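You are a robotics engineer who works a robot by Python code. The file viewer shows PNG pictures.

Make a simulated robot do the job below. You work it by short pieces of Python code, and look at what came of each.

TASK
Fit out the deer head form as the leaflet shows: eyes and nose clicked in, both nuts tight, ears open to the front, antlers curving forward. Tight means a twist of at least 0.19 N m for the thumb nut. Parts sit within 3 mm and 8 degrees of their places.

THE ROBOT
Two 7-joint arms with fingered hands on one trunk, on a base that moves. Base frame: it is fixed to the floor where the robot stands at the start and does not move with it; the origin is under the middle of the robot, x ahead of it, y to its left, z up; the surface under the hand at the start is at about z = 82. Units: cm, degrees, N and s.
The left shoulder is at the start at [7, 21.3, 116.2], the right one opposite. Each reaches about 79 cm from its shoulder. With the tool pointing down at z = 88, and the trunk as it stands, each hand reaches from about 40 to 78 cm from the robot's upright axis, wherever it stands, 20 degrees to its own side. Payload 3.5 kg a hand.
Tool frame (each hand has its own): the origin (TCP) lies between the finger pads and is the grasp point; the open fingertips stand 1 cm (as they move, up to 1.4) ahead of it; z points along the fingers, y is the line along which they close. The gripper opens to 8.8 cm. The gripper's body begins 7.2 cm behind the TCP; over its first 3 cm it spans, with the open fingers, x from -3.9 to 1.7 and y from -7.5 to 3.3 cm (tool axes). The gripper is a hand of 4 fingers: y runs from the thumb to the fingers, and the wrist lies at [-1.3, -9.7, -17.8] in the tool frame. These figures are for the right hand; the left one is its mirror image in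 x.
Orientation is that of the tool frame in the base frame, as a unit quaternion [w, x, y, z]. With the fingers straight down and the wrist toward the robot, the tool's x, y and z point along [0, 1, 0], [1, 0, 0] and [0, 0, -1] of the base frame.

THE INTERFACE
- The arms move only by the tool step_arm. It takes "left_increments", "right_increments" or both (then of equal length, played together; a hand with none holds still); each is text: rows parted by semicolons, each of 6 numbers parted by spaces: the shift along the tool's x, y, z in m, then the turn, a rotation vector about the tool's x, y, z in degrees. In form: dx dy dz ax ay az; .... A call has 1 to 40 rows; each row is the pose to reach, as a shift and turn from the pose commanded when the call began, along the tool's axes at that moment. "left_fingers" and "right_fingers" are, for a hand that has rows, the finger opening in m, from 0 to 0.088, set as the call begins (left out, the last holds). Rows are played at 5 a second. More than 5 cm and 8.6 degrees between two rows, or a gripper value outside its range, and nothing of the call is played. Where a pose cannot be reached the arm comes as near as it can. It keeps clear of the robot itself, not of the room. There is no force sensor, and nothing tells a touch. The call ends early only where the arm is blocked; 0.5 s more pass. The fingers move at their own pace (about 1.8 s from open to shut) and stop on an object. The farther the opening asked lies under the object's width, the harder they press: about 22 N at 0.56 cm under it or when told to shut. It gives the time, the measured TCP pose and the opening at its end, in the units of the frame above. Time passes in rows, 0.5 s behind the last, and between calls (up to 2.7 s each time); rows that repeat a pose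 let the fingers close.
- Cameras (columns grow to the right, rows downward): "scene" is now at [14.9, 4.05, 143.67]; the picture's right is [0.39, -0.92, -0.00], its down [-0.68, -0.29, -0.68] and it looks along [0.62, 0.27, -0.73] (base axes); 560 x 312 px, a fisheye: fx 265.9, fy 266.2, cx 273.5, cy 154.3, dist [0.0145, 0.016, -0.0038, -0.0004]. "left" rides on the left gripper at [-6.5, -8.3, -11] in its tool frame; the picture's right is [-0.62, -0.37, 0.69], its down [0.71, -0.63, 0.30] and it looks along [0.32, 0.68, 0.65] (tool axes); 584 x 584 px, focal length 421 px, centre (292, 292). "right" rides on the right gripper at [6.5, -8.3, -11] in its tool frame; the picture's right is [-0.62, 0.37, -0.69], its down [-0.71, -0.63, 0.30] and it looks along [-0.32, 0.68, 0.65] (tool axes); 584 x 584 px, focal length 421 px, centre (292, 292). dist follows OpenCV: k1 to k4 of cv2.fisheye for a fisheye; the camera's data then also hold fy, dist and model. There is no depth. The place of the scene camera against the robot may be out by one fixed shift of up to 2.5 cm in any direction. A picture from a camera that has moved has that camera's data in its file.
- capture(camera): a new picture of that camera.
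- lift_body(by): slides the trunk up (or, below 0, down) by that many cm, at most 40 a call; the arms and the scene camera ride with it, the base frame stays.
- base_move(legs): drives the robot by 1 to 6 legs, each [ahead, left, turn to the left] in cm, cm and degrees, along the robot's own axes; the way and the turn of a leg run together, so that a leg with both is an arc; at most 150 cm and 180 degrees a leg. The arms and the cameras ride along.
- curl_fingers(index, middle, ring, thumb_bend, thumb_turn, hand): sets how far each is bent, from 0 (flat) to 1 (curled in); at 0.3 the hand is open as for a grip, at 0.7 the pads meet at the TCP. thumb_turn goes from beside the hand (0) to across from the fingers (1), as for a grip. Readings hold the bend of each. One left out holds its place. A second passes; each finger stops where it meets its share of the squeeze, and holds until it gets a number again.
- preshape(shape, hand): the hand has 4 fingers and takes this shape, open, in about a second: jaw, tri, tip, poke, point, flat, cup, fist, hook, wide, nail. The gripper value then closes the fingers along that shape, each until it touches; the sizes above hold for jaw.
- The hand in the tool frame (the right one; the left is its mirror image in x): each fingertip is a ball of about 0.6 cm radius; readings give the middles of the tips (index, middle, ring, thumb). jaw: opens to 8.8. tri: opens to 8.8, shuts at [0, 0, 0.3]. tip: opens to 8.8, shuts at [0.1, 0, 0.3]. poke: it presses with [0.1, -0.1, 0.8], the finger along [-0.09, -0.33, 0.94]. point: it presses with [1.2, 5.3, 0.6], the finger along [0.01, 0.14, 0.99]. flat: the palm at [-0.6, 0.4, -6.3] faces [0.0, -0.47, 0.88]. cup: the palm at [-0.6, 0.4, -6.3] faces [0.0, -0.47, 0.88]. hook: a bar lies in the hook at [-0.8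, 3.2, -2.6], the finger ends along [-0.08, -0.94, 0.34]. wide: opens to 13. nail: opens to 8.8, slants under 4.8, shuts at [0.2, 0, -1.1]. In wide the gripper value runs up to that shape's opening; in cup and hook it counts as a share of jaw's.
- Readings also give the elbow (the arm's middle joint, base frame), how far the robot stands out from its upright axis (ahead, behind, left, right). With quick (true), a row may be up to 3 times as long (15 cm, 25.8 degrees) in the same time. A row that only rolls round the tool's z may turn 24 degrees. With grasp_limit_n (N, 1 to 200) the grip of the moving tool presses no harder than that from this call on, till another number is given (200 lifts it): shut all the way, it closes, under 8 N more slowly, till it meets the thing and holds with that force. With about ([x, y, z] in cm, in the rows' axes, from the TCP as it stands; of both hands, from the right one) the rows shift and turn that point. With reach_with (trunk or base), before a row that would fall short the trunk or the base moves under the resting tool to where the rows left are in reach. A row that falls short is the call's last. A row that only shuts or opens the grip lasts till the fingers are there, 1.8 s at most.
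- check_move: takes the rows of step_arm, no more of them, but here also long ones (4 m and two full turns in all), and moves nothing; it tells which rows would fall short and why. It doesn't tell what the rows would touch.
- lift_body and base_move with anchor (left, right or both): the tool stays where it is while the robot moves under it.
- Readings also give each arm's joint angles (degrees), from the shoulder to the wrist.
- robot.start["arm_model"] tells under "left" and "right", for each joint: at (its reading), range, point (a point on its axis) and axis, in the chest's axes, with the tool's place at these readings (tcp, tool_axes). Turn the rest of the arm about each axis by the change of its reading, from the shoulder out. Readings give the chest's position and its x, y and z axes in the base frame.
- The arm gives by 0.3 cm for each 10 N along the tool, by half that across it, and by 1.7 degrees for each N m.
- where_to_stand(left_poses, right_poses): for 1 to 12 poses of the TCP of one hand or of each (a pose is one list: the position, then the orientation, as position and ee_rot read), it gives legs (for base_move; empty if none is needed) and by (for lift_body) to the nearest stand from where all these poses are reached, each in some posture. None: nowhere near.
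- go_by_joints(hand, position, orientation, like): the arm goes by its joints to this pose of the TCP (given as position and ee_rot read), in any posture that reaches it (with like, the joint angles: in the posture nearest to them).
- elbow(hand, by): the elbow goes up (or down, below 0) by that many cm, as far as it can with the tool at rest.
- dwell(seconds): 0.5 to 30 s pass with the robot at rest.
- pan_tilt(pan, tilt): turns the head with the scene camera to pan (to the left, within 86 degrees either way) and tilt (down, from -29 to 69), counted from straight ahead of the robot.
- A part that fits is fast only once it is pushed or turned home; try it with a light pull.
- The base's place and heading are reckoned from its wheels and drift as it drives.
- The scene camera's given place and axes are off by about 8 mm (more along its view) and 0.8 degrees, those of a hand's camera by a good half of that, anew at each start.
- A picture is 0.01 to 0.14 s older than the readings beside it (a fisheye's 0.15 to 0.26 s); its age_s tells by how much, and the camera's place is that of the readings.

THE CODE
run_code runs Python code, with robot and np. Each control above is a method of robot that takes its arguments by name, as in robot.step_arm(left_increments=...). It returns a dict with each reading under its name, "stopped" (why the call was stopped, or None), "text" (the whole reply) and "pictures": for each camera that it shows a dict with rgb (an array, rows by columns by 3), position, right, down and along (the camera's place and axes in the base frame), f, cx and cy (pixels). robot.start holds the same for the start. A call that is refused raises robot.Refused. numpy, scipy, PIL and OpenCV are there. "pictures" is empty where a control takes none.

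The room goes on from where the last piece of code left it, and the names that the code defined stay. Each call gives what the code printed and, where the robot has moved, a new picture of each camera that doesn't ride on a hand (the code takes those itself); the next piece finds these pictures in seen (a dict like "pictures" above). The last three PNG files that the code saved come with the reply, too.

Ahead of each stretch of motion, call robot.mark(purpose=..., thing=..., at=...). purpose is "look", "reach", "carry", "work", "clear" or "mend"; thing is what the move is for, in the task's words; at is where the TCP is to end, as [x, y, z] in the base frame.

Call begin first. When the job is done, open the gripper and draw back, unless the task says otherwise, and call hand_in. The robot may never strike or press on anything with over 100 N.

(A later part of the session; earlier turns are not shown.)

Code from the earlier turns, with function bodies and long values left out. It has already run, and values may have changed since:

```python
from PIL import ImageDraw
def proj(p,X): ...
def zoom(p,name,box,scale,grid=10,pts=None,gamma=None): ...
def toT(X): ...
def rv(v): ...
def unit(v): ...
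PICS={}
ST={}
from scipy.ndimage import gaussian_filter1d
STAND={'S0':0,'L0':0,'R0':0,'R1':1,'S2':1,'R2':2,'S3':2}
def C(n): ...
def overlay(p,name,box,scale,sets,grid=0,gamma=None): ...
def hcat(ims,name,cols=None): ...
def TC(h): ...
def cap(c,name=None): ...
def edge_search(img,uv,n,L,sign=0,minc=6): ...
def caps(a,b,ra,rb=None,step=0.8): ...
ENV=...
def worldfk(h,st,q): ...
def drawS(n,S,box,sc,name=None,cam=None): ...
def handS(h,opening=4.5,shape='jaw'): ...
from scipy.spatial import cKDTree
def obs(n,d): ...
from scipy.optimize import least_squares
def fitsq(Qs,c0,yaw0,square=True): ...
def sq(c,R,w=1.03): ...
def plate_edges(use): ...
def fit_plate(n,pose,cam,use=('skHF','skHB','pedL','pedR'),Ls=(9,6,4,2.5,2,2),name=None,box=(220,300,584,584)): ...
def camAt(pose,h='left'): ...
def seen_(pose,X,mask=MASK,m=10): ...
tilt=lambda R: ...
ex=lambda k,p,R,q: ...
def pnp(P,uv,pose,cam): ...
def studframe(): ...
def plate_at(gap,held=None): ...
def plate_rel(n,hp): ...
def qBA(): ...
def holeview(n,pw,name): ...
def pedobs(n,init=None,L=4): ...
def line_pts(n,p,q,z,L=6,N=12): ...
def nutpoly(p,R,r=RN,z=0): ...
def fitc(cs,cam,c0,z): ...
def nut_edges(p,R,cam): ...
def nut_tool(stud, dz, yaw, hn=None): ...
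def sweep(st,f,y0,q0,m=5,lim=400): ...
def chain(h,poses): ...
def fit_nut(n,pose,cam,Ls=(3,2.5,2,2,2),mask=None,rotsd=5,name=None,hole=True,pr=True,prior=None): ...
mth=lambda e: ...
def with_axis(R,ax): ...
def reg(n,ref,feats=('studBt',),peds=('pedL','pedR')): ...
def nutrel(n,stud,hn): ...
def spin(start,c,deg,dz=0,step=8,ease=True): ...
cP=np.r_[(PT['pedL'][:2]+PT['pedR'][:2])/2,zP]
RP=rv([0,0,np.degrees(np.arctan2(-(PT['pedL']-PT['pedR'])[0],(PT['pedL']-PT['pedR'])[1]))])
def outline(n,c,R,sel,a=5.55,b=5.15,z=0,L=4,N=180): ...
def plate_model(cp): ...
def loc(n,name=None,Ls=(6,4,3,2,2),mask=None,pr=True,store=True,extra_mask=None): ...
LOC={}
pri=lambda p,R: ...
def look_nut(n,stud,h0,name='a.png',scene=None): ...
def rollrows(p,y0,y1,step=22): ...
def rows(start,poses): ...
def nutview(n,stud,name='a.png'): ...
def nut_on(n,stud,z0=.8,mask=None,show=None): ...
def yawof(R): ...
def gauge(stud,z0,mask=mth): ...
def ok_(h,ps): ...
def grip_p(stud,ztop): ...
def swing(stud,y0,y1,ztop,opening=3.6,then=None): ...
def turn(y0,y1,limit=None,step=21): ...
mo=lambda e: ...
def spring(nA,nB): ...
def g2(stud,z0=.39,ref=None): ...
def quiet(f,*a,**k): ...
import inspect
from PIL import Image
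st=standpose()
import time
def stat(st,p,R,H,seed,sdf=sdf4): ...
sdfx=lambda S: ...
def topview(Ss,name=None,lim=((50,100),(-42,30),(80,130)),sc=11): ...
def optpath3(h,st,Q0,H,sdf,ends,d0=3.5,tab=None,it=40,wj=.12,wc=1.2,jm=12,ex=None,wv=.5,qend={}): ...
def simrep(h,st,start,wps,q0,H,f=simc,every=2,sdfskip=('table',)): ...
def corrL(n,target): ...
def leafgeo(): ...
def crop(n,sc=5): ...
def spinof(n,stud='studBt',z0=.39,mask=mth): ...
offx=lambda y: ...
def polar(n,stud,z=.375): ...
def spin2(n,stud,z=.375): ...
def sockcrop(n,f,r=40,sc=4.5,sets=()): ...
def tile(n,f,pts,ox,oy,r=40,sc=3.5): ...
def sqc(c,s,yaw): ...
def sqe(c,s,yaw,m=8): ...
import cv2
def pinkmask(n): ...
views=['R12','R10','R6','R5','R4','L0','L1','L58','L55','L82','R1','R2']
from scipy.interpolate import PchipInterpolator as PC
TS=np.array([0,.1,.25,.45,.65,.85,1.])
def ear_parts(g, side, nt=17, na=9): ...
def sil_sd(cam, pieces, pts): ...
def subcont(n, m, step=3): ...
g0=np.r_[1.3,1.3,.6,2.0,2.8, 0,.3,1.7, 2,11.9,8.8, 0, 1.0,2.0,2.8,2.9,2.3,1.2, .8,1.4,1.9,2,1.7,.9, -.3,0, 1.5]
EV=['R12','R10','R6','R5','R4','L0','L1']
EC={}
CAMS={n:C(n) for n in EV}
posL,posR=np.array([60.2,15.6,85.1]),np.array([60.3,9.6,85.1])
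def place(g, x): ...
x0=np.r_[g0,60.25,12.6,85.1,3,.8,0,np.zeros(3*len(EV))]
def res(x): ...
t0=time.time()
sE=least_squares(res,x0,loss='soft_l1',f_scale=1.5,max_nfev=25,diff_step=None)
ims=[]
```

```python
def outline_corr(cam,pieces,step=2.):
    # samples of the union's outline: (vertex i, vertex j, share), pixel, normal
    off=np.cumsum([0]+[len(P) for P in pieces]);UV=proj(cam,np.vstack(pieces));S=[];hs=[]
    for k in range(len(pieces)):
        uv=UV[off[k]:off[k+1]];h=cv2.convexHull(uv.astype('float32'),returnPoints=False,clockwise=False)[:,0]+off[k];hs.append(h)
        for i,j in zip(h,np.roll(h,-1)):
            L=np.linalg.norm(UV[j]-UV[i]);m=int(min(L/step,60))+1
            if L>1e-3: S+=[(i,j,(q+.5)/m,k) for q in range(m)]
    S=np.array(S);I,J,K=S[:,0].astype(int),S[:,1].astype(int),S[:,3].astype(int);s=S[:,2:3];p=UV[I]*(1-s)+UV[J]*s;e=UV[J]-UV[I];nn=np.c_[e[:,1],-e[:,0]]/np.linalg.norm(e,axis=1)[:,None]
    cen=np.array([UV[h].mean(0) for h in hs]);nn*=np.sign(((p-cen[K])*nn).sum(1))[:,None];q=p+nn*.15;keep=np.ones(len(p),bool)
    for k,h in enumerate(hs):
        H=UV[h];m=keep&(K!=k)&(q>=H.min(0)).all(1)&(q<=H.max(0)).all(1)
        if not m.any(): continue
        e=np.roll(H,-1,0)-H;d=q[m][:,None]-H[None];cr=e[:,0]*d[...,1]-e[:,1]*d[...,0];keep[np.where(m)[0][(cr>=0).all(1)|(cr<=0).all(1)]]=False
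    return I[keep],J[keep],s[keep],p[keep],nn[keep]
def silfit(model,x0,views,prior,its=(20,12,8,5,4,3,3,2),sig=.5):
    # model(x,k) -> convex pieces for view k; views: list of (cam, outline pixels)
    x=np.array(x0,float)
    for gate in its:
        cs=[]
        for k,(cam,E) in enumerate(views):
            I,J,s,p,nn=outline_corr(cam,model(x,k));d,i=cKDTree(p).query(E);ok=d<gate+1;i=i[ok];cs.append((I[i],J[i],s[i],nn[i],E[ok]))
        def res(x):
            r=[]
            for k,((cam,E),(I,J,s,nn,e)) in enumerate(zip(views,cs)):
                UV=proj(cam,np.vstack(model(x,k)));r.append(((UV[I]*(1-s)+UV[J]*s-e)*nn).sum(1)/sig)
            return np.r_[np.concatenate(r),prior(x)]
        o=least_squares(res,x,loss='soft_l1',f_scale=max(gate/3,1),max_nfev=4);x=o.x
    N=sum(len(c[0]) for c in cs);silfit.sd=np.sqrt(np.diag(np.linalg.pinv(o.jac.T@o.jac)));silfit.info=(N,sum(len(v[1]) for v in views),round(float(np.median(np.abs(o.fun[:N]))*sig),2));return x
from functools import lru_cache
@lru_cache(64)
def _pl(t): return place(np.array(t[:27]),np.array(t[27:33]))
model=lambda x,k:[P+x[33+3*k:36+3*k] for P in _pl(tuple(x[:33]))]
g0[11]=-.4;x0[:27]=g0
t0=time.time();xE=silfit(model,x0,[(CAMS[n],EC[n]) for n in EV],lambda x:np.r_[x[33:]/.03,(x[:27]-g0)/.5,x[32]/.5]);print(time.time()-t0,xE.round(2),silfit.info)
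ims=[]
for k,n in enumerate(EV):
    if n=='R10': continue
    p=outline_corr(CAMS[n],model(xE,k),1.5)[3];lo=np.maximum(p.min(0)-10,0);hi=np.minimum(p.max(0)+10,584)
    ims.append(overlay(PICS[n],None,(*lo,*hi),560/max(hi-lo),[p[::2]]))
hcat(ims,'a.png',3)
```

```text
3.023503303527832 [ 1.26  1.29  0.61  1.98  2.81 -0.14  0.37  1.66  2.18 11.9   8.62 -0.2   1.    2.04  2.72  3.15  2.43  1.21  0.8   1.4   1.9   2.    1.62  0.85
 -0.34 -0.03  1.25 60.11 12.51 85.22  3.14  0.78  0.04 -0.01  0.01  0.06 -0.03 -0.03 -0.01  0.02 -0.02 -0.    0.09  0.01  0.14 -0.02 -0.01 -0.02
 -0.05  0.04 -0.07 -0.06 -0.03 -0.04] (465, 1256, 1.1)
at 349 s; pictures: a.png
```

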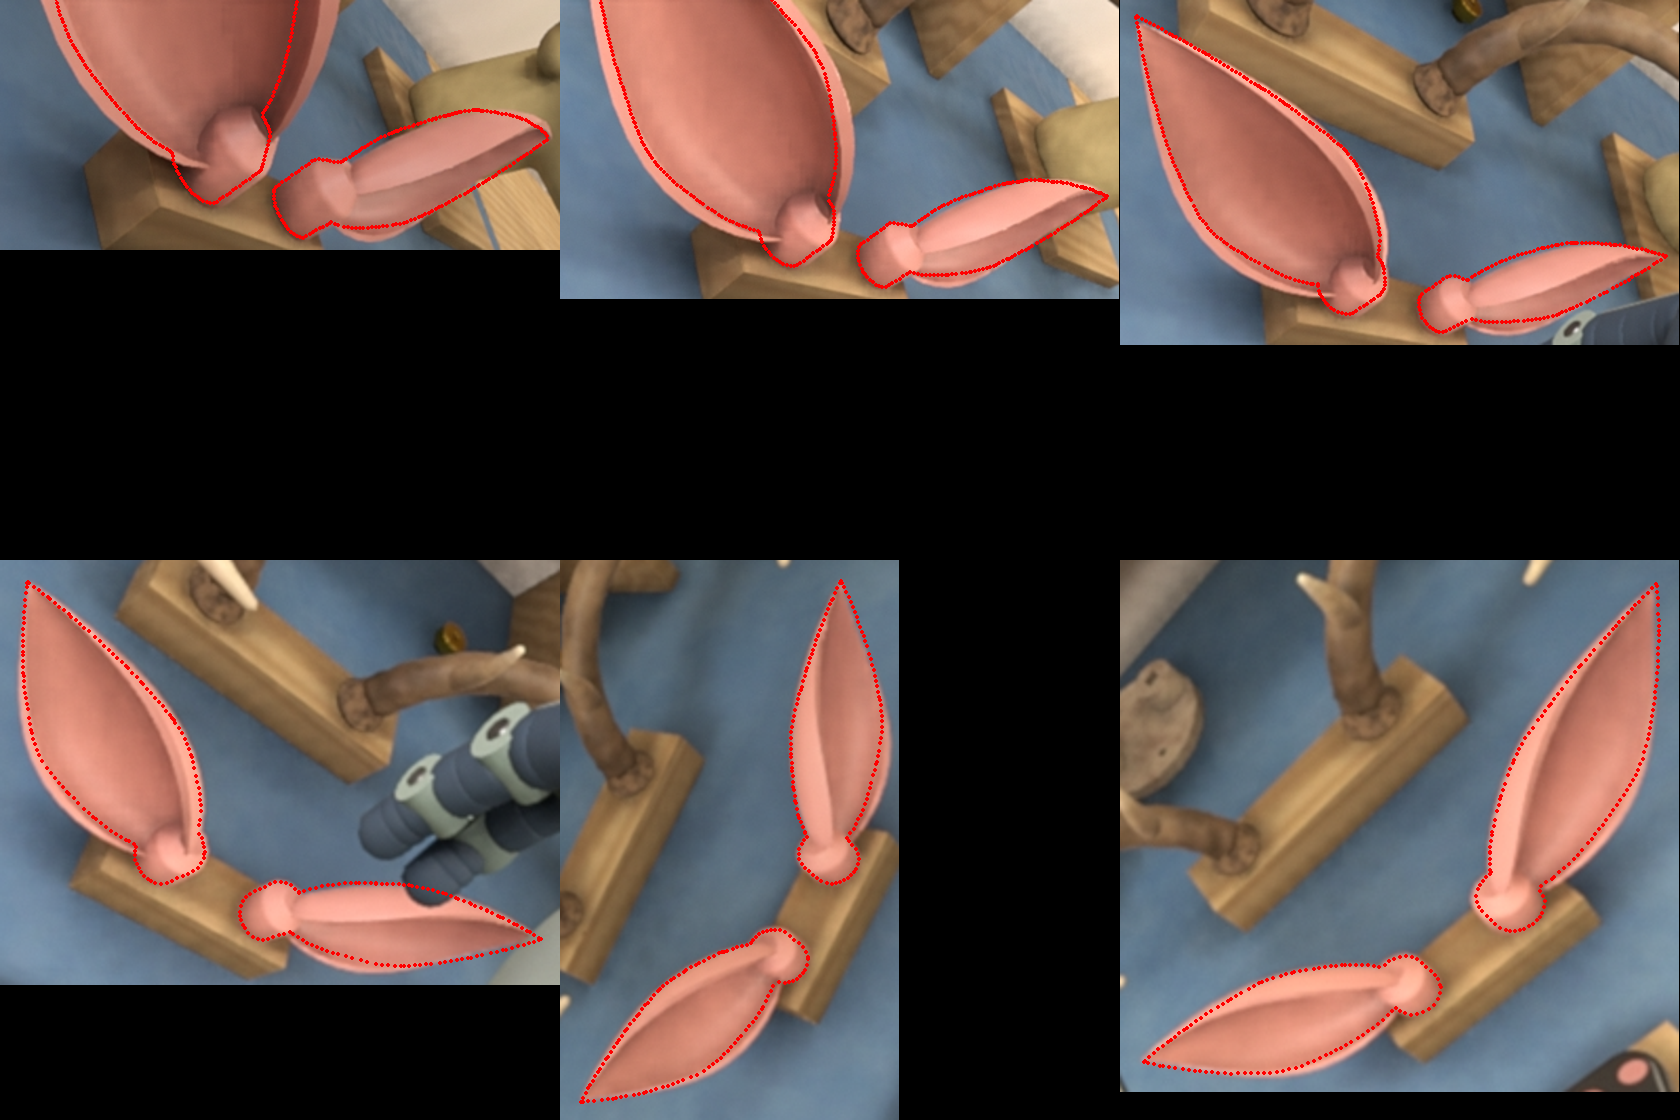

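```python
def silfit(model,x0,views,prior,its=(20,20,12,12,8,5,4,3,3,2,2),sig=.5,extra=None):
    x=np.array(x0,float)
    for gate in its:
        cs=[]
        for k,(cam,E) in enumerate(views):
            I,J,s,p,nn=outline_corr(cam,model(x,k));d,i=cKDTree(p).query(E);ok=d<gate+1;i=i[ok];cs.append((I[i],J[i],s[i],nn[i],E[ok]))
        def res(x):
            r=[]
            for k,((cam,E),(I,J,s,nn,e)) in enumerate(zip(views,cs)):
                UV=proj(cam,np.vstack(model(x,k)));r.append(((UV[I]*(1-s)+UV[J]*s-e)*nn).sum(1)/sig)
            return np.r_[np.concatenate(r),prior(x)]
        N=sum(len(c[0]) for c in cs);r0=res(x);Jm=np.array([(res(x+1e-3*e)-r0)/1e-3 for e in np.eye(len(x))]).T;dx=np.zeros(len(x))
        for _ in range(4):
            r=r0+Jm@dx;w=np.ones(len(r));w[:N]=1/(1+(r[:N]/max(gate*.7,1.2))**2)
            Hh=Jm.T@(Jm*w[:,None]);dx=-np.linalg.solve(Hh+np.eye(len(x))*(gate**2*.1),Jm.T@(w*r0))
        x=x+dx
    r=res(x);silfit.sd=np.sqrt(np.diag(np.linalg.pinv(Hh)));silfit.info=(N,sum(len(v[1]) for v in views),round(float(np.median(np.abs(r[:N]))*sig),2));return x
t0=time.time();xE=silfit(model,xE,[(CAMS[n],EC[n]) for n in EV],lambda x:np.r_[x[33:]/.02,(x[:27]-g0)/.3,x[32]/.3]);print(time.time()-t0,xE.round(2),silfit.info)
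def showfit(x,EV,name='a.png'):
    ims=[]
    for k,n in enumerate(EV):
        if n=='R10': continue
        p=outline_corr(CAMS[n],model(x,k),1.5)[3];lo=np.maximum(p.min(0)-10,0);hi=np.minimum(p.max(0)+10,584)
        ims.append(overlay(PICS[n],None,(*lo,*hi),560/max(hi-lo),[p[::3]]))
    hcat(ims,name,3)
showfit(xE,EV)
```

```text
4.256239414215088 [ 1.27  1.38  0.74  1.92  2.9  -1.75  0.38  2.29  2.47 11.8   8.41 -0.11 -0.36  1.48  3.01  3.5   2.84  1.4   0.93  2.54  2.56  2.22  1.67  0.86
  0.02 -0.18  1.57 59.93 12.56 85.4   3.07  0.71  0.21 -0.   -0.03 -0.   -0.05 -0.01 -0.02  0.01  0.03 -0.01  0.02  0.01  0.04  0.   -0.01  0.
  0.    0.03 -0.01  0.01 -0.01  0.  ] (1242, 1256, 0.33)
at 349 s; pictures: a.png
```

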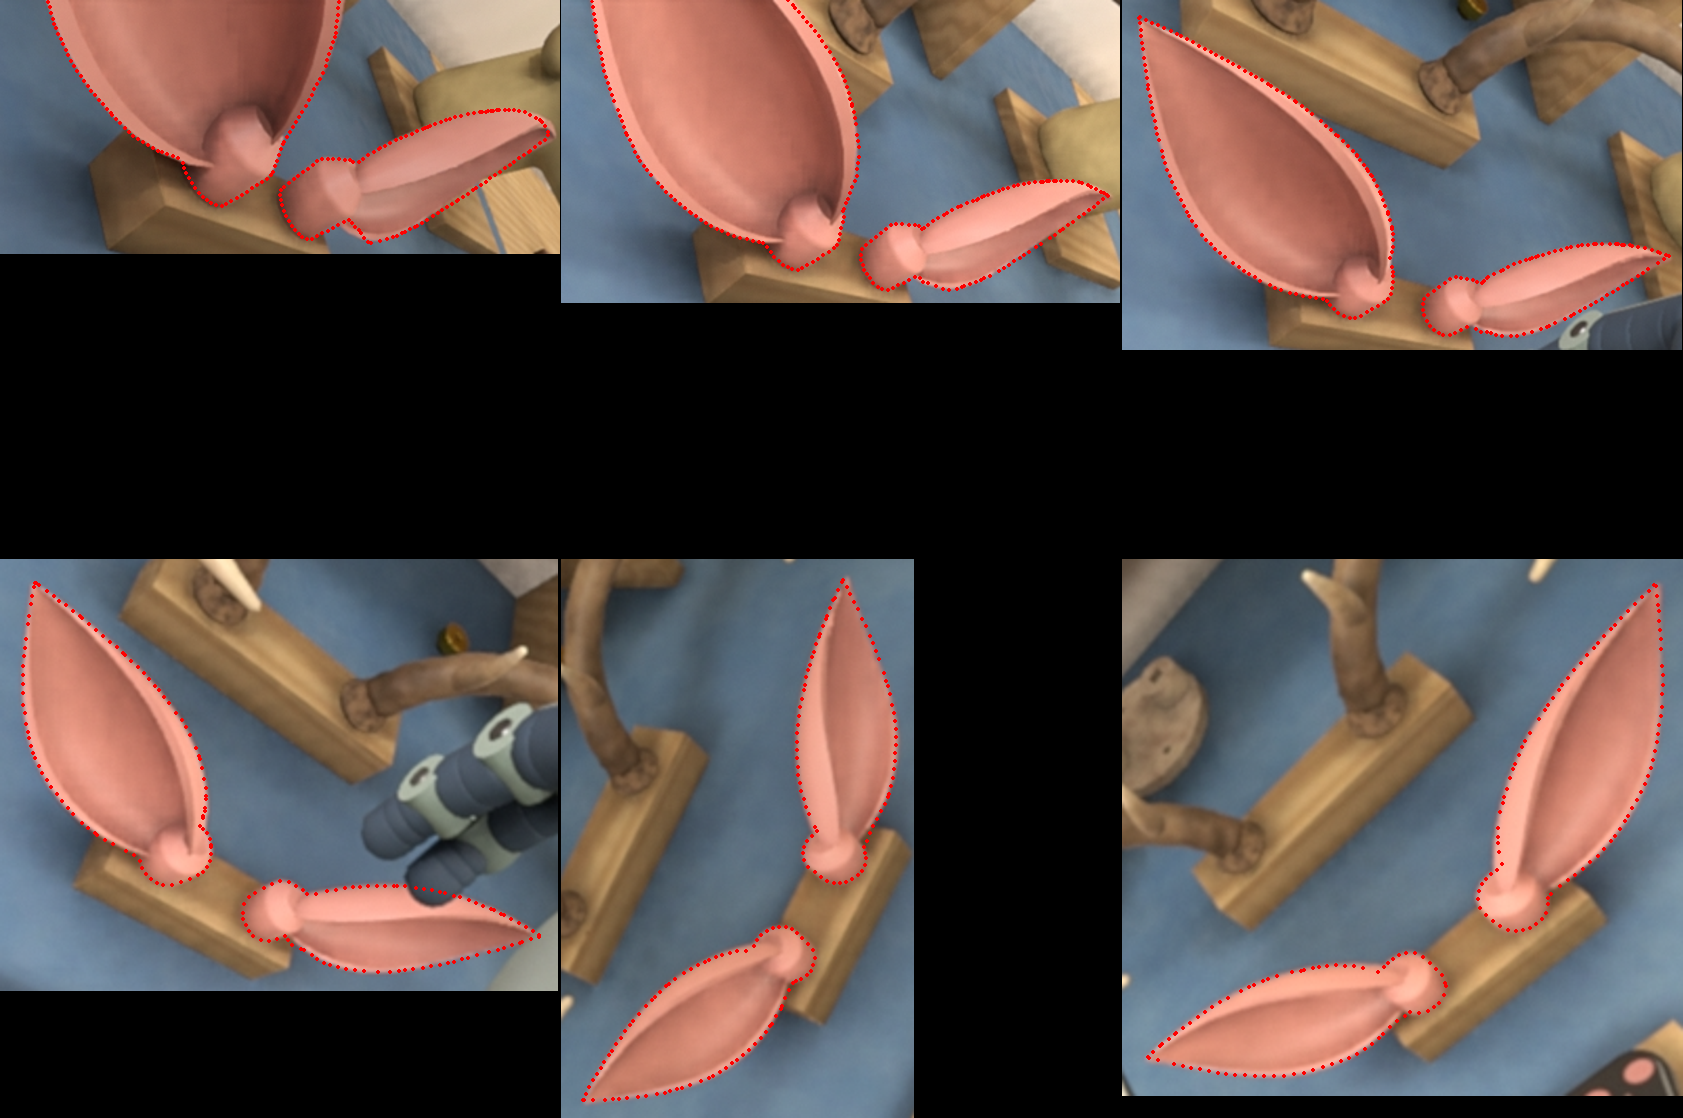

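```python
def hitknob(n,uv,base,g):
    c=CAMS[n];d=unit(c['along']+c['right']*(uv[0]-c['cx'])/c['f']+c['down']*(uv[1]-c['cy'])/c['f']);t=np.arange(10,60,.005);P=c['position']+t[:,None]*d-base
    r=np.interp(P[:,2],[0,g[3],g[4]],g[:3]);ins=(np.hypot(P[:,0],P[:,1])<r)&(P[:,2]>0)&(P[:,2]<g[4]);return P[ins][0] if ins.any() else None
bL=rv([0,0,xE[31]])@[0,xE[30],0]+xE[27:30]
for n,lo,up in (('R10',(242.5,174),(278,161.5)),('R12',(316,122),(358.5,106)),('R6',(240.5,169),(273.5,157.5))):
    k=EV.index(n);print(n,hitknob(n,lo,bL+xE[33+3*k:36+3*k],xE),hitknob(n,up,bL+xE[33+3*k:36+3*k],xE))
def rims(g):
    P=ear_parts(g,1,nt=41);return np.array([p[0] for p in P[1:]]),np.array([p[8] for p in P[1:]])
g1=xE[:27].copy();g1[5:8]=[-.4,.4,1.7];g1[12]=.9;g1[13]=2;g1[18]=.7;g1[19]=1.5;g1[20]=2.1;g1[24]=-.3
x1=xE.copy();x1[:27]=g1
def pri_e(x):
    a,b=rims(x[:27]);lo,up=(a,b) if a[10,2]<b[10,2] else (b,a)
    def dd(c,p): 
        i=np.linalg.norm(c-p,axis=1).argmin();i=min(i,len(c)-2);t=unit(c[i+1]-c[i]);v=p-c[i];return v-t*(v@t)
    return np.r_[x[33:]/.02,(x[:27]-g1)/np.r_[[.3]*5,[.08]*3,[.3]*4,.1,[.3]*5,.1,[.3]*8],x[32]/.3]
xE=silfit(model,x1,[(CAMS[n],EC[n]) for n in EV],pri_e);print(xE.round(2),silfit.info);showfit(xE,EV)
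a,b=rims(xE[:27]);print(a[:12:2].round(2),b[:12:2].round(2))
```

```text
R10 [-0.8   1.06  1.09] [-0.79  0.04  2.82]
R12 [-0.8   1.07  1.08] [-0.79  0.1   2.81]
R6 [-0.75  1.1   0.99] [-0.78  0.09  2.82]
[ 1.29  1.37  0.7   1.92  2.9  -1.31  0.38  2.06  2.59 11.77  8.26 -0.11  0.53  1.85  3.08  3.5   2.84  1.41  0.73  2.17  2.38  2.18  1.74  0.9
 -0.27 -0.1   1.57 59.91 12.58 85.45  3.06  0.66  0.16  0.   -0.03  0.01 -0.04 -0.   -0.01  0.02  0.03 -0.01  0.03  0.01  0.03 -0.   -0.01 -0.
 -0.01  0.02 -0.02  0.   -0.02  0.  ] (1230, 1256, 0.33)
[[-1.37  0.65  1.6 ]
 [-1.3   1.6   1.29]
 [-1.21  2.48  1.09]
 [-1.11  3.32  0.96]
 [-1.    4.13  0.89]
 [-0.86  4.85  0.96]] [[-1.25  0.11  2.52]
 [-1.03  0.34  3.44]
 [-0.81  0.62  4.26]
 [-0.6   0.95  5.  ]
 [-0.4   1.31  5.69]
 [-0.2   1.75  6.23]]
at 349 s; pictures: a.png
```

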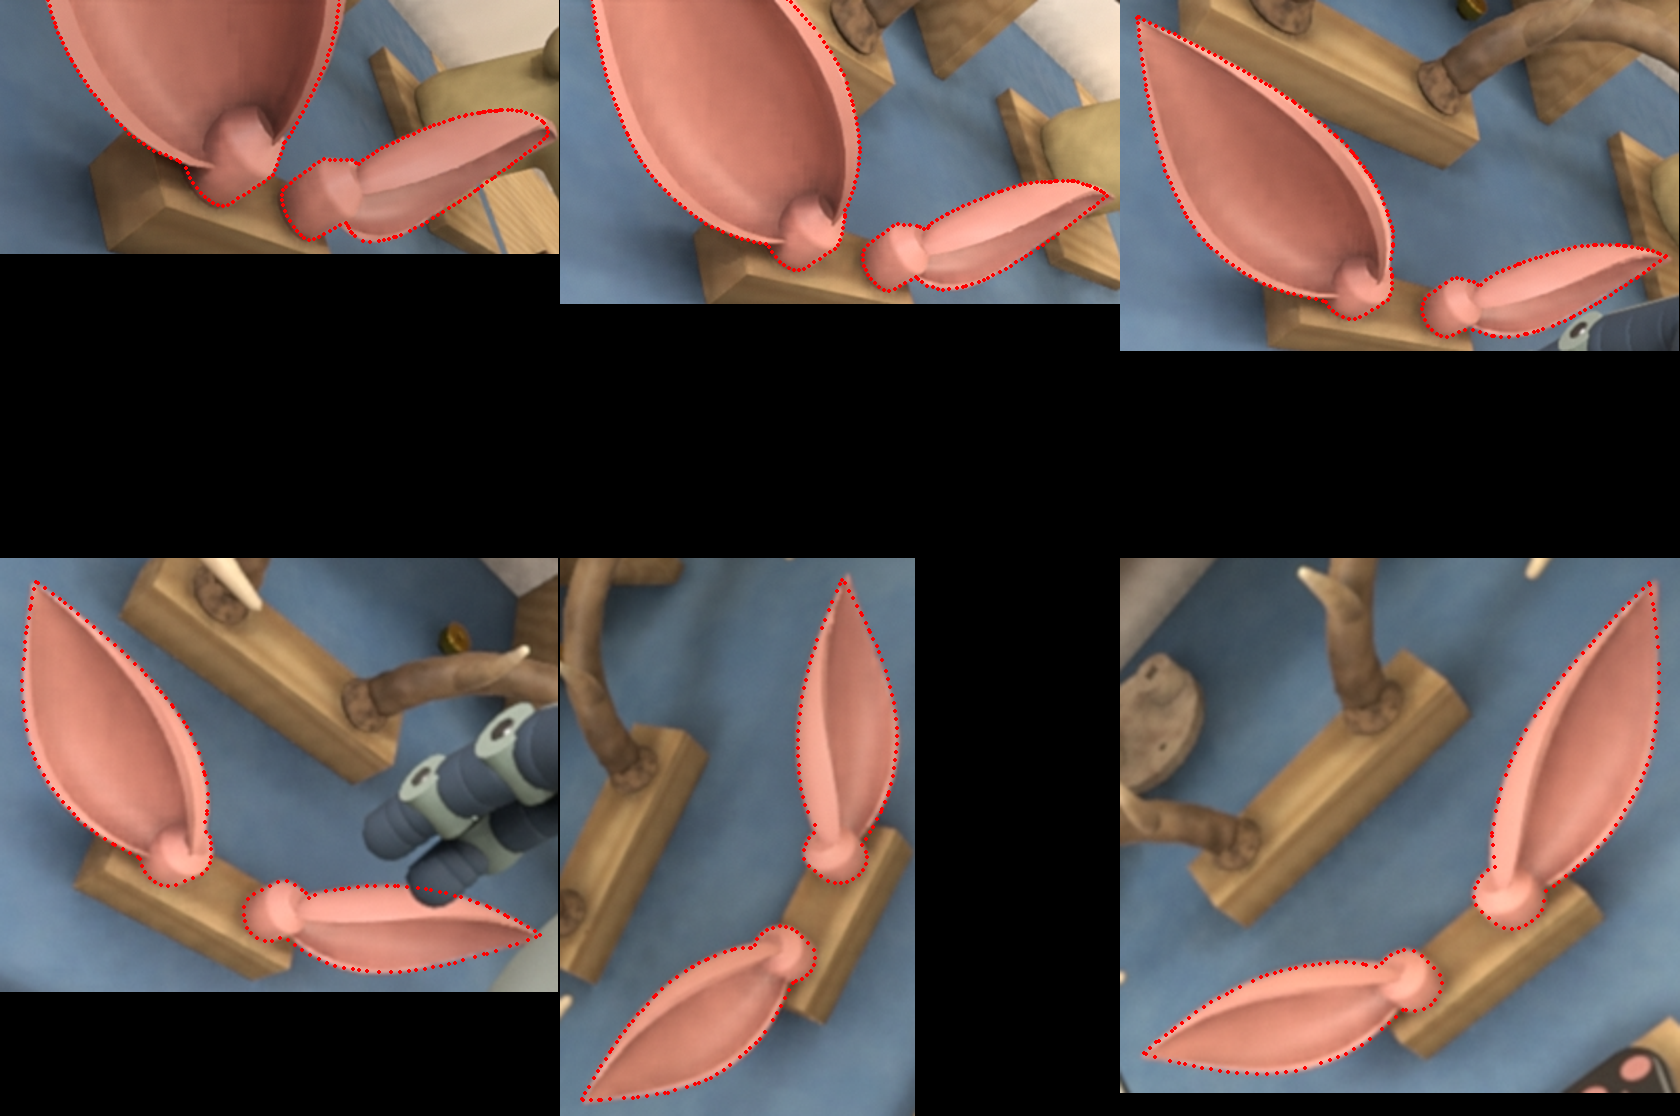

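```python
ims=[]
for n,box in (('L82',(260,220,584,584)),('L58',(330,100,584,400)),('L77',(380,260,584,480))):
    ims.append(zoom(PICS[n],None,box,560/max(box[2]-box[0],box[3]-box[1]),0,gamma=.9))
for n in ('R1','R5','R4'):
    c=C(n);u,v=proj(c,np.array([78,-29.7,100]));r=421/np.linalg.norm(c['position']-[78,-29.7,100])*12
    ims.append(zoom(PICS[n],None,(u-r,v-r,u+r,v+r),280/r,0,gamma=.9))
hcat(ims,'a.png',3)
Hh=handS('left',3.64);Hh=Hh[Hh[:,2]>-9]
drawS('L104',Hh,(0,150,450,584),2,'b.png',cam=TC('left'));print(ST['left_bend'],ST['left_fingertips'])
```

```text
[0.53, 0.53, 0.95, 0.55, 1.0] [[-0.82, 2.49, 0.28], [0.71, 2.53, 0.23], [2.14, -0.52, -4.6], [-0.02, -2.6, 0.4]]
at 349 s; pictures: a.png, b.png
```

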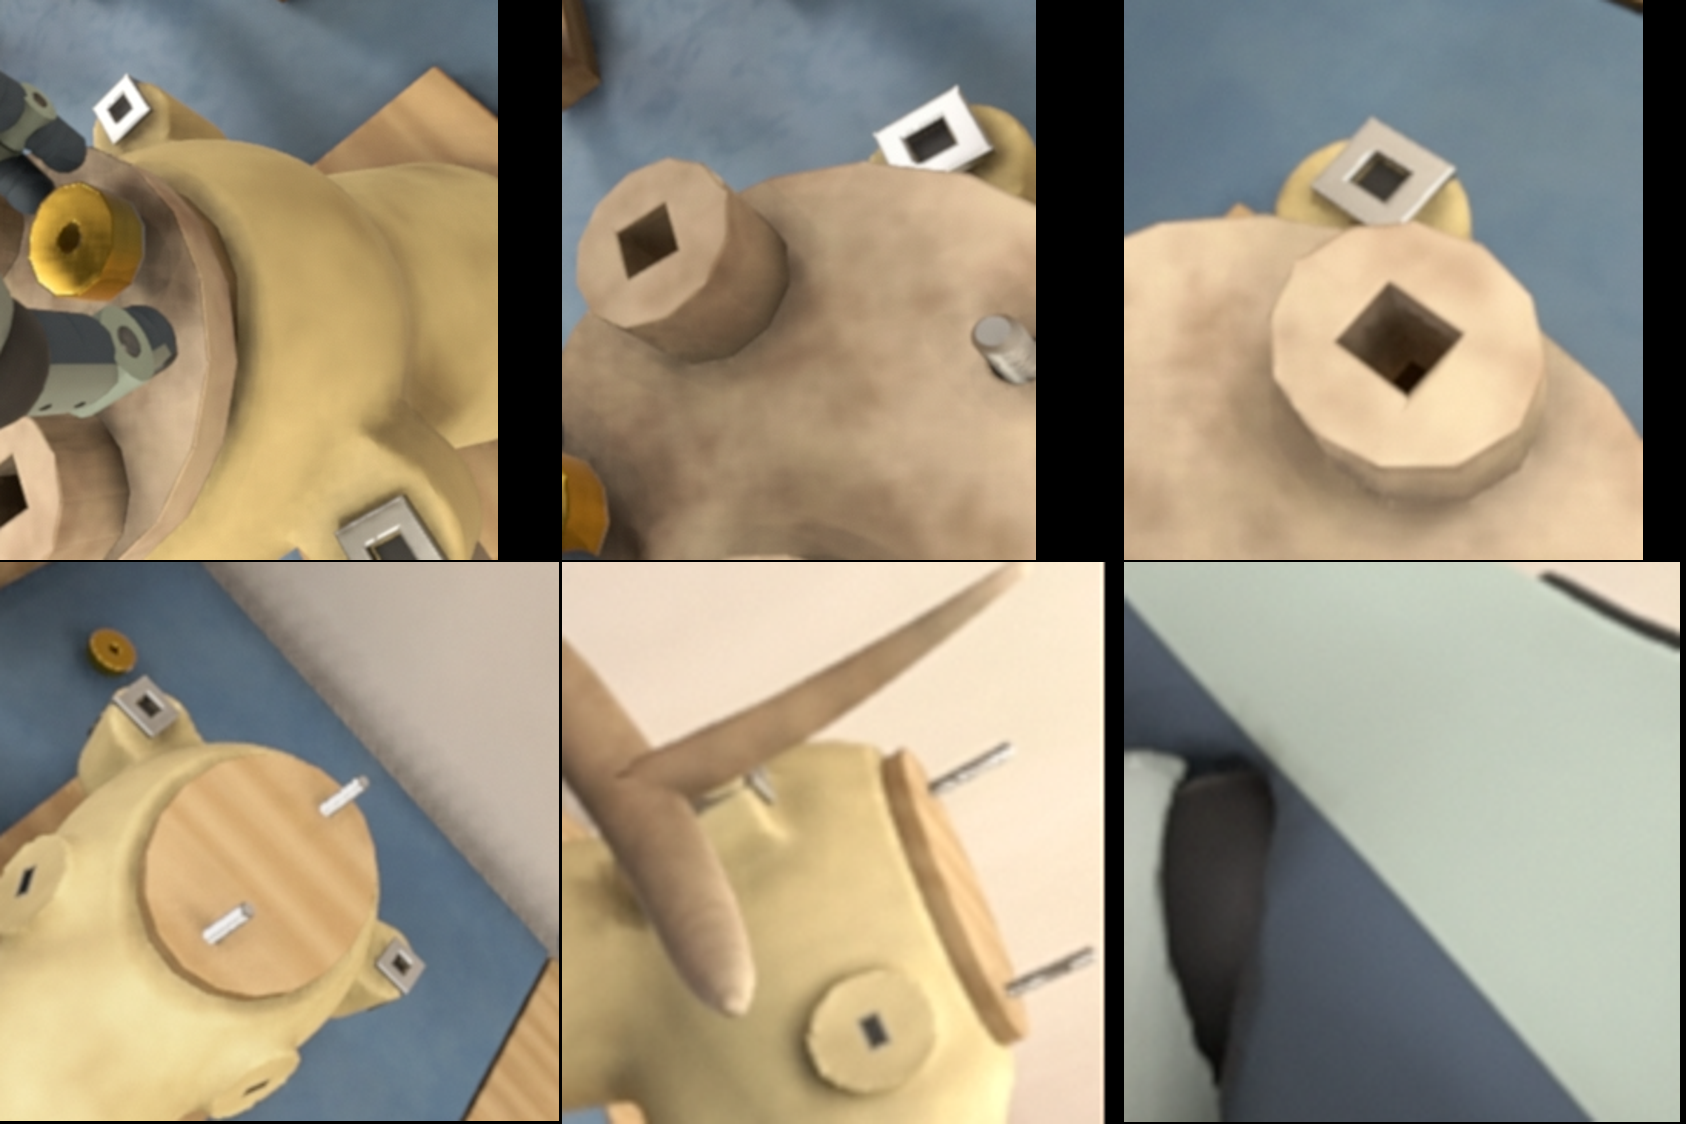

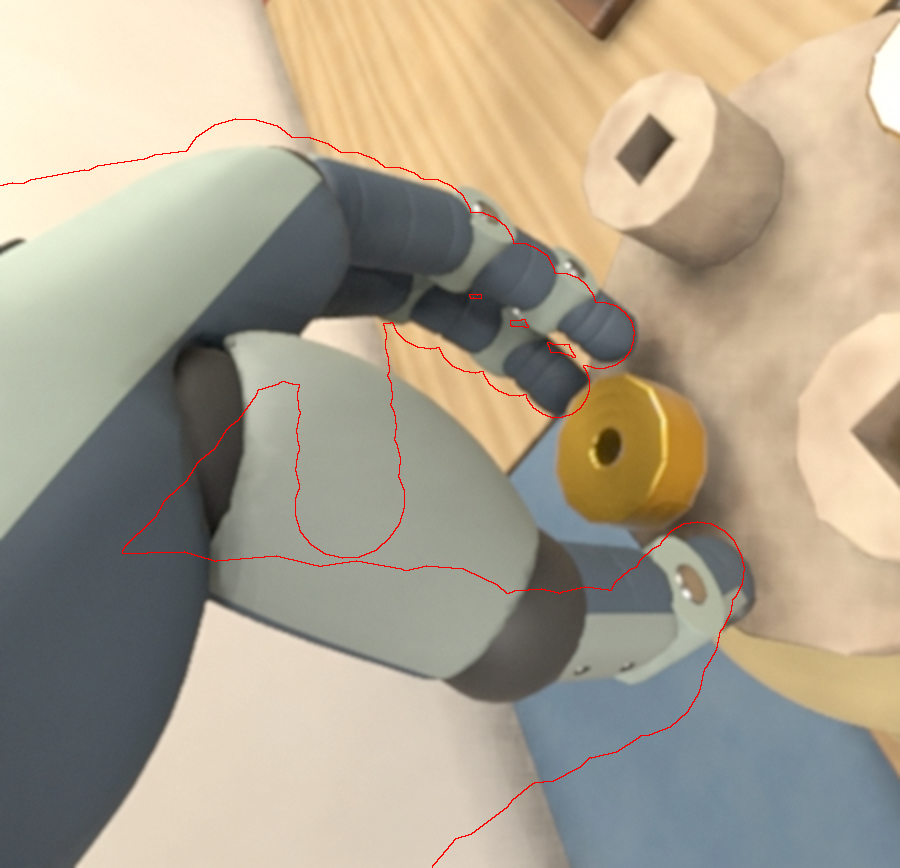

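```python
tc=TC('left')
def onx(uv,x,c=tc):
    d=c['along']+c['right']*(uv[0]-c['cx'])/c['f']+c['down']*(uv[1]-c['cy'])/c['f'];t=(x-c['position'][0])/d[0];return c['position']+t*d,t/c['f']
for name,uv,x,rp in [('thumb tip',(356,434),0,21),('IP cap',(345,442.5),-.75,0),('prox',(300,455),0,33),('MCP',(255,460),0,39),('thenar',(185,405),0,76),('CMC',(120,385),0,62),('idx tip',(301,315),-.8,17),('DIP cap',(287,283),-1.5,0),('PIP cap',(244,255),-1.55,0),('prox',(200,257),-.85,26),('MCP',(150,255),-.9,30),('mid tip',(275,340),.7,18)]:
    p,s=onx(uv,x);print(name,p.round(2),'r %.2f'%(rp*s))
ims=[]
for n in PICS:
    if n[0]=='S' and STAND[n]>=5:
        s=PICS[n].get('st')
        if s is None: continue
        p=toT(np.array(s['left_position']));u,v=proj(C(n),p)
        if 30<u<530 and 50<v<290:
            im=zoom(PICS[n],None,(u-55,v-75,u+55,v+25),3.6,0,gamma=.7);ImageDraw.Draw(im).text((3,3),n,fill=(255,255,0));ims.append(im)
print(len(ims));hcat(ims[-12:],'a.png',4)
cap('right','R37');Image.fromarray(PICS['R37']['rgb']).save('b.png')
```

```text
thumb tip [ 0.   -2.4   0.69] r 0.67
IP cap [-0.75 -3.4  -1.45] r 0.00
prox [ 0.   -3.32 -2.46] r 0.84
MCP [-0.   -3.53 -4.08] r 0.88
thenar [ 0.   -2.22 -5.6 ] r 1.70
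CMC [-0.   -1.94 -7.08] r 1.27
idx tip [-0.8   2.25  0.08] r 0.64
DIP cap [-1.5   2.87 -0.95] r 0.00
PIP cap [-1.55  3.44 -2.82] r 0.00
prox [-0.85  3.38 -4.21] r 0.86
MCP [-0.9   2.13 -6.24] r 0.83
mid tip [0.7  2.35 0.02] r 0.70
21
at 349 s; pictures: a.png, b.png
```

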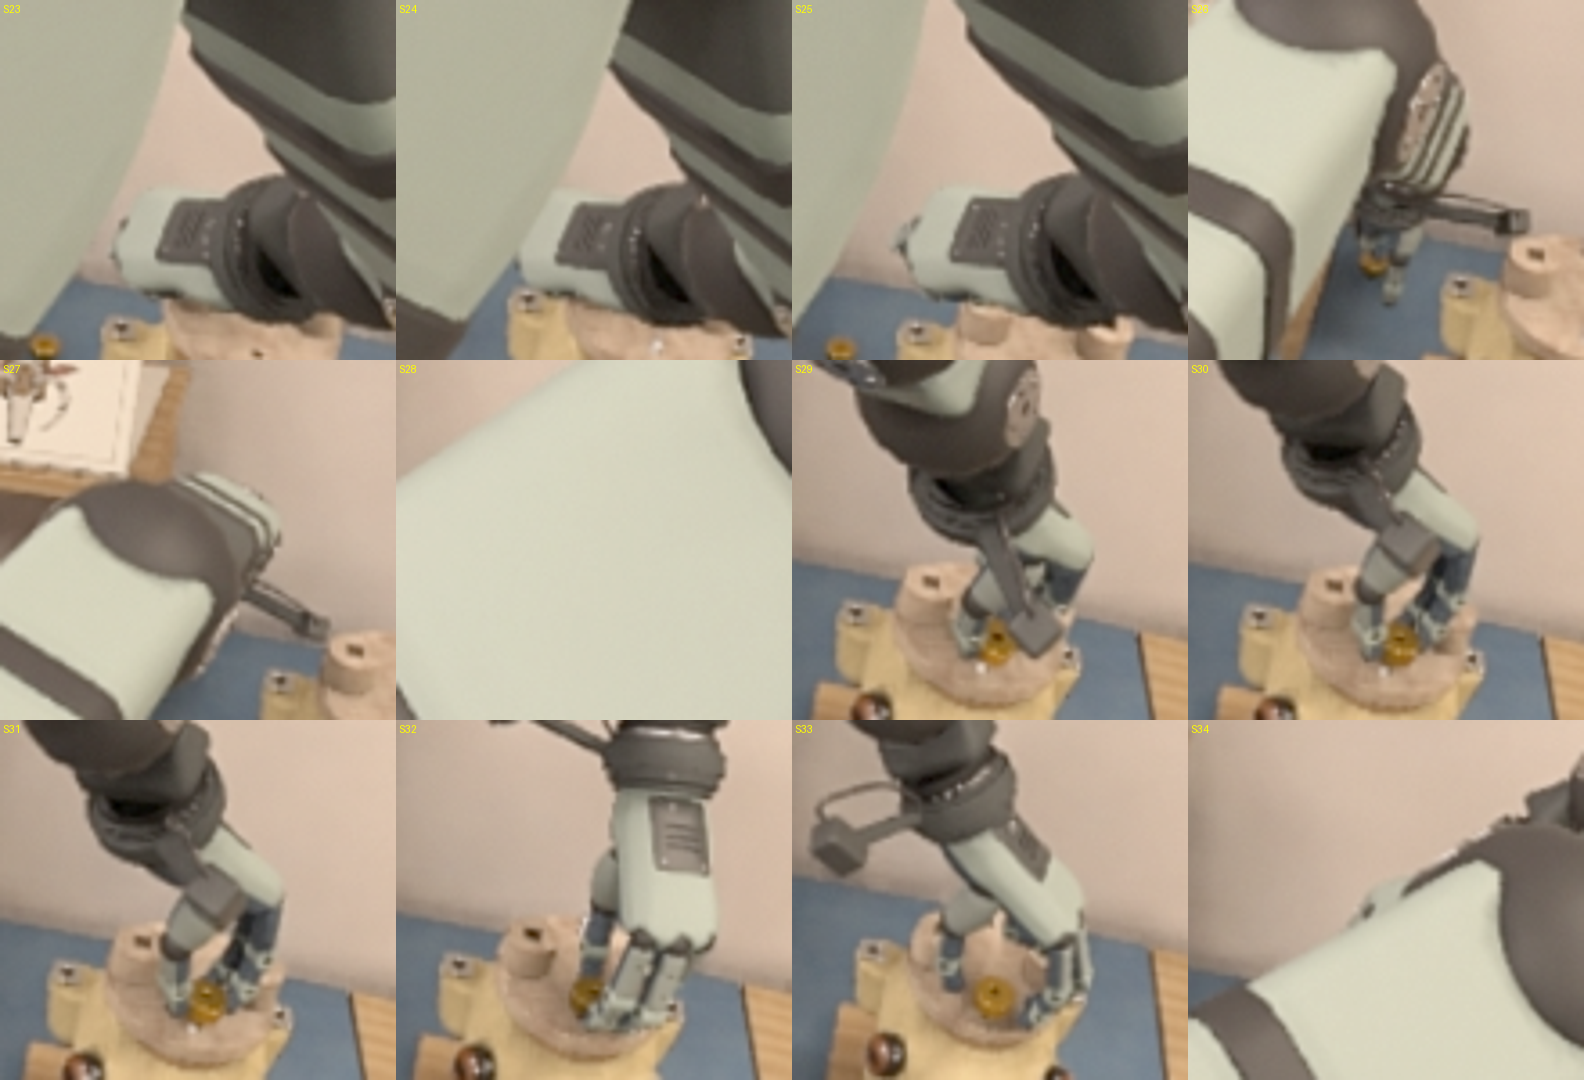

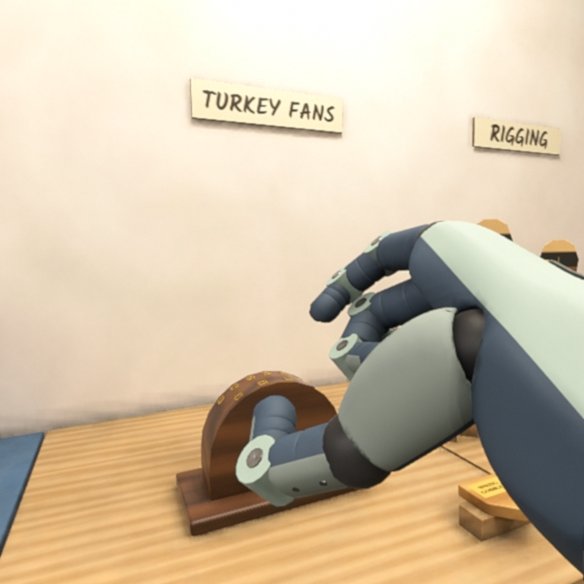

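```python
def finger(x0,x1,tipy):
    # three links from the knuckle; tipy = y of the tip centre (5 open ... 0.6 shut)
    k=np.array([x0,2.1,-6.3]);pip=np.array([x0*.4+x1*.6,np.interp(tipy,[.6,2.45,5,9],[2.75,3.45,4.4,5.8]),np.interp(tipy,[.6,2.45,5,9],[-2.62,-2.82,-3.3,-5])])
    tip=np.array([x1,tipy,np.interp(tipy,[.6,5,9],[.3,.2,-2.2])]);dip=pip*.4+tip*.6+[0,np.interp(tipy,[.6,2.45,5,9],[.2,.05,0,0]),0]
    return np.vstack([caps(k,pip,.85,.82,.5),caps(pip,dip,.78,.72,.5),caps(dip,tip,.72,.63,.5)])
def hand2(h,o=1.9,ring=None,xs=(-.8,.72),body=True):
    S=[finger(-.85,xs[0],o),finger(.85,xs[1],o)]
    if ring is None: S+=[caps([2.5,2.1,-6.3],[2.35,1.7,-2.7],.85,.8,.5),caps([2.35,1.7,-2.7],[2.2,-.2,-3.1],.78,.72,.5),caps([2.2,-.2,-3.1],[2.15,-.5,-4.7],.72,.63,.5)]
    else: S+=[finger(2.5,2.33,ring)]
    mcp=np.array([-.1,np.interp(o,[.7,2.6,5],[-3.0,-3.5,-4.0]),-4.1]);ip=np.array([0,np.interp(o,[.7,2.6,5],[-2.1,-3.3,-4.7]),-1.4]);tip=[0,-o,.3]
    S+=[caps([-.3,-1.95,-7.3],[-.2,-2.35,-5.7],1.3,1.65,.5),caps([-.2,-2.35,-5.7],mcp,1.65,.9,.4),caps(mcp,ip,.88,.82,.5),caps(ip,tip,.8,.65,.5)]
    for x in (-.6,.9,2.5): S+=[caps([x,2.0,-6.6],[x*.75+.35,-3.6,-10.3],1.15,1.4,.8)]
    if body: S+=[caps([1.2,-5.2,-11.6],[1.26,-6.8,-14],3.1,3.2),caps([-6.6,-8.6,-11.3],[-6.8,-9,-11.7],1.6),caps([-6,-9,-12],[0,-7,-13.6],1.0)]
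    S=np.vstack(S)
    if h=='right': S[:,0]*=-1
    return S
def world(S,pose): return np.c_[S[:,:3]@pose[1].T+pose[0],S[:,3]]
ims=[drawS('L104',hand2('left',2.55,body=False),(0,150,450,584),1.3,cam=tc)]
for n in ('S31','S32','S33'):
    s=PICS[n]['st'];q=np.array(s['left_joint angles']);pose=worldfk('left',st,q);p=toT(np.array(s['left_position']));u,v=proj(C(n),p)
    ims.append(drawS(n,world(hand2('left',s['left_opening']/2+.6),(p,pose[1])),(int(u-55),int(v-75),int(u+55),int(v+25)),5.3))
Fm=np.vstack([ENV['form'],ENV['plate']])
ims.append(drawS('L82',Fm,(260,220,584,584),1.55,cam=camAt(LOC['L82'])))
u,v=proj(C('R5'),np.array([78,-29.7,100]));ims.append(drawS('R5',Fm,(int(u-60),int(v-60),int(u+60),int(v+60)),4.7))
hcat(ims,'a.png',3);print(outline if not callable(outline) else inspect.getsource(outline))
```

```text
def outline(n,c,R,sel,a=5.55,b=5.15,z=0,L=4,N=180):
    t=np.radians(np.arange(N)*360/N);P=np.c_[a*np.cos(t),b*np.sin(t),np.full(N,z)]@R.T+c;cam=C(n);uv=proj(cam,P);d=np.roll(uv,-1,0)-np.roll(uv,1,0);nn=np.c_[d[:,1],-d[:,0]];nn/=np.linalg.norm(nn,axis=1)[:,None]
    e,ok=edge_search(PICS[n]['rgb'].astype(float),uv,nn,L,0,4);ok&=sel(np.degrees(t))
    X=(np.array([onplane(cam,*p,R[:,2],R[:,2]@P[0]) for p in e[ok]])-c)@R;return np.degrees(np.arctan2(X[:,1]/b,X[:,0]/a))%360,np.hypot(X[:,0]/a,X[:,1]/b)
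at 349 s; pictures: a.png
```

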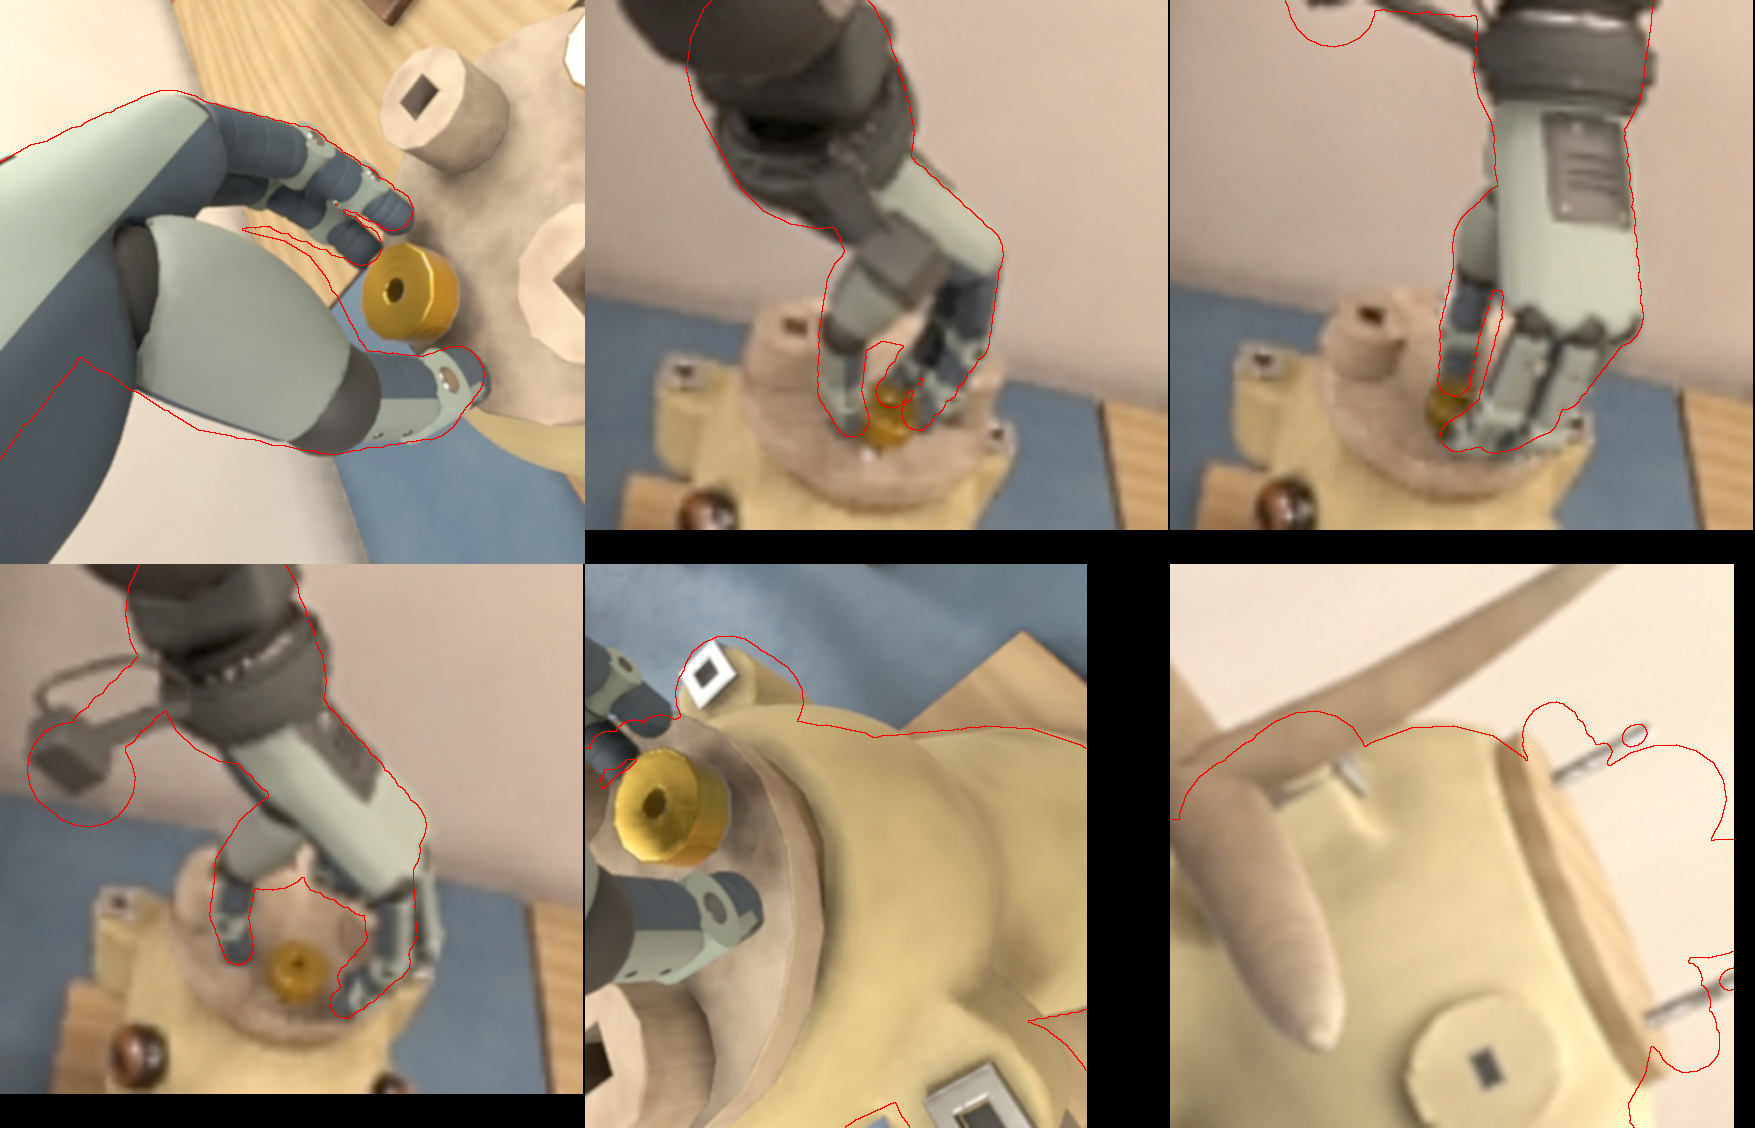

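```python
SK=np.array([[103.95,5.55,5.15],[102.9,5.55,5.15],[102.2,5.6,5.3],[101,6.3,5.7],[100,6.7,5.9],[98.5,7.1,6.1],[97,7.2,6.1]])
def skring(k,N=72): t=np.linspace(0,2*np.pi,N,endpoint=False);return np.c_[SK[k,1]*np.cos(t),SK[k,2]*np.sin(t),0*t]@RP.T+np.r_[cP[:2],SK[k,0]]
ims=[overlay(PICS['L82'],None,(260,220,584,584),1.9,[proj(camAt(LOC['L82']),skring(k,120)) for k in (0,2,3,4,5,6)])]
for n in ('R5','R1'):
    c=C(n);u,v=proj(c,np.array([76,-29.7,100]));r=421/np.linalg.norm(c['position']-[78,-29.7,100])*11
    ims.append(overlay(PICS[n],None,(u-r,v-r,u+r,v+r),340/r,[proj(c,skring(k)) for k in (0,2,3,4,5,6)]))
n='L62';ims.append(overlay(PICS[n],None,(200,200,584,584),1.8,[proj(camAt(LOC[n]),skring(k,120)) for k in (0,2,3,4,5,6)]))
hcat(ims,'a.png',2)
```

```text
at 349 s; pictures: a.png
```

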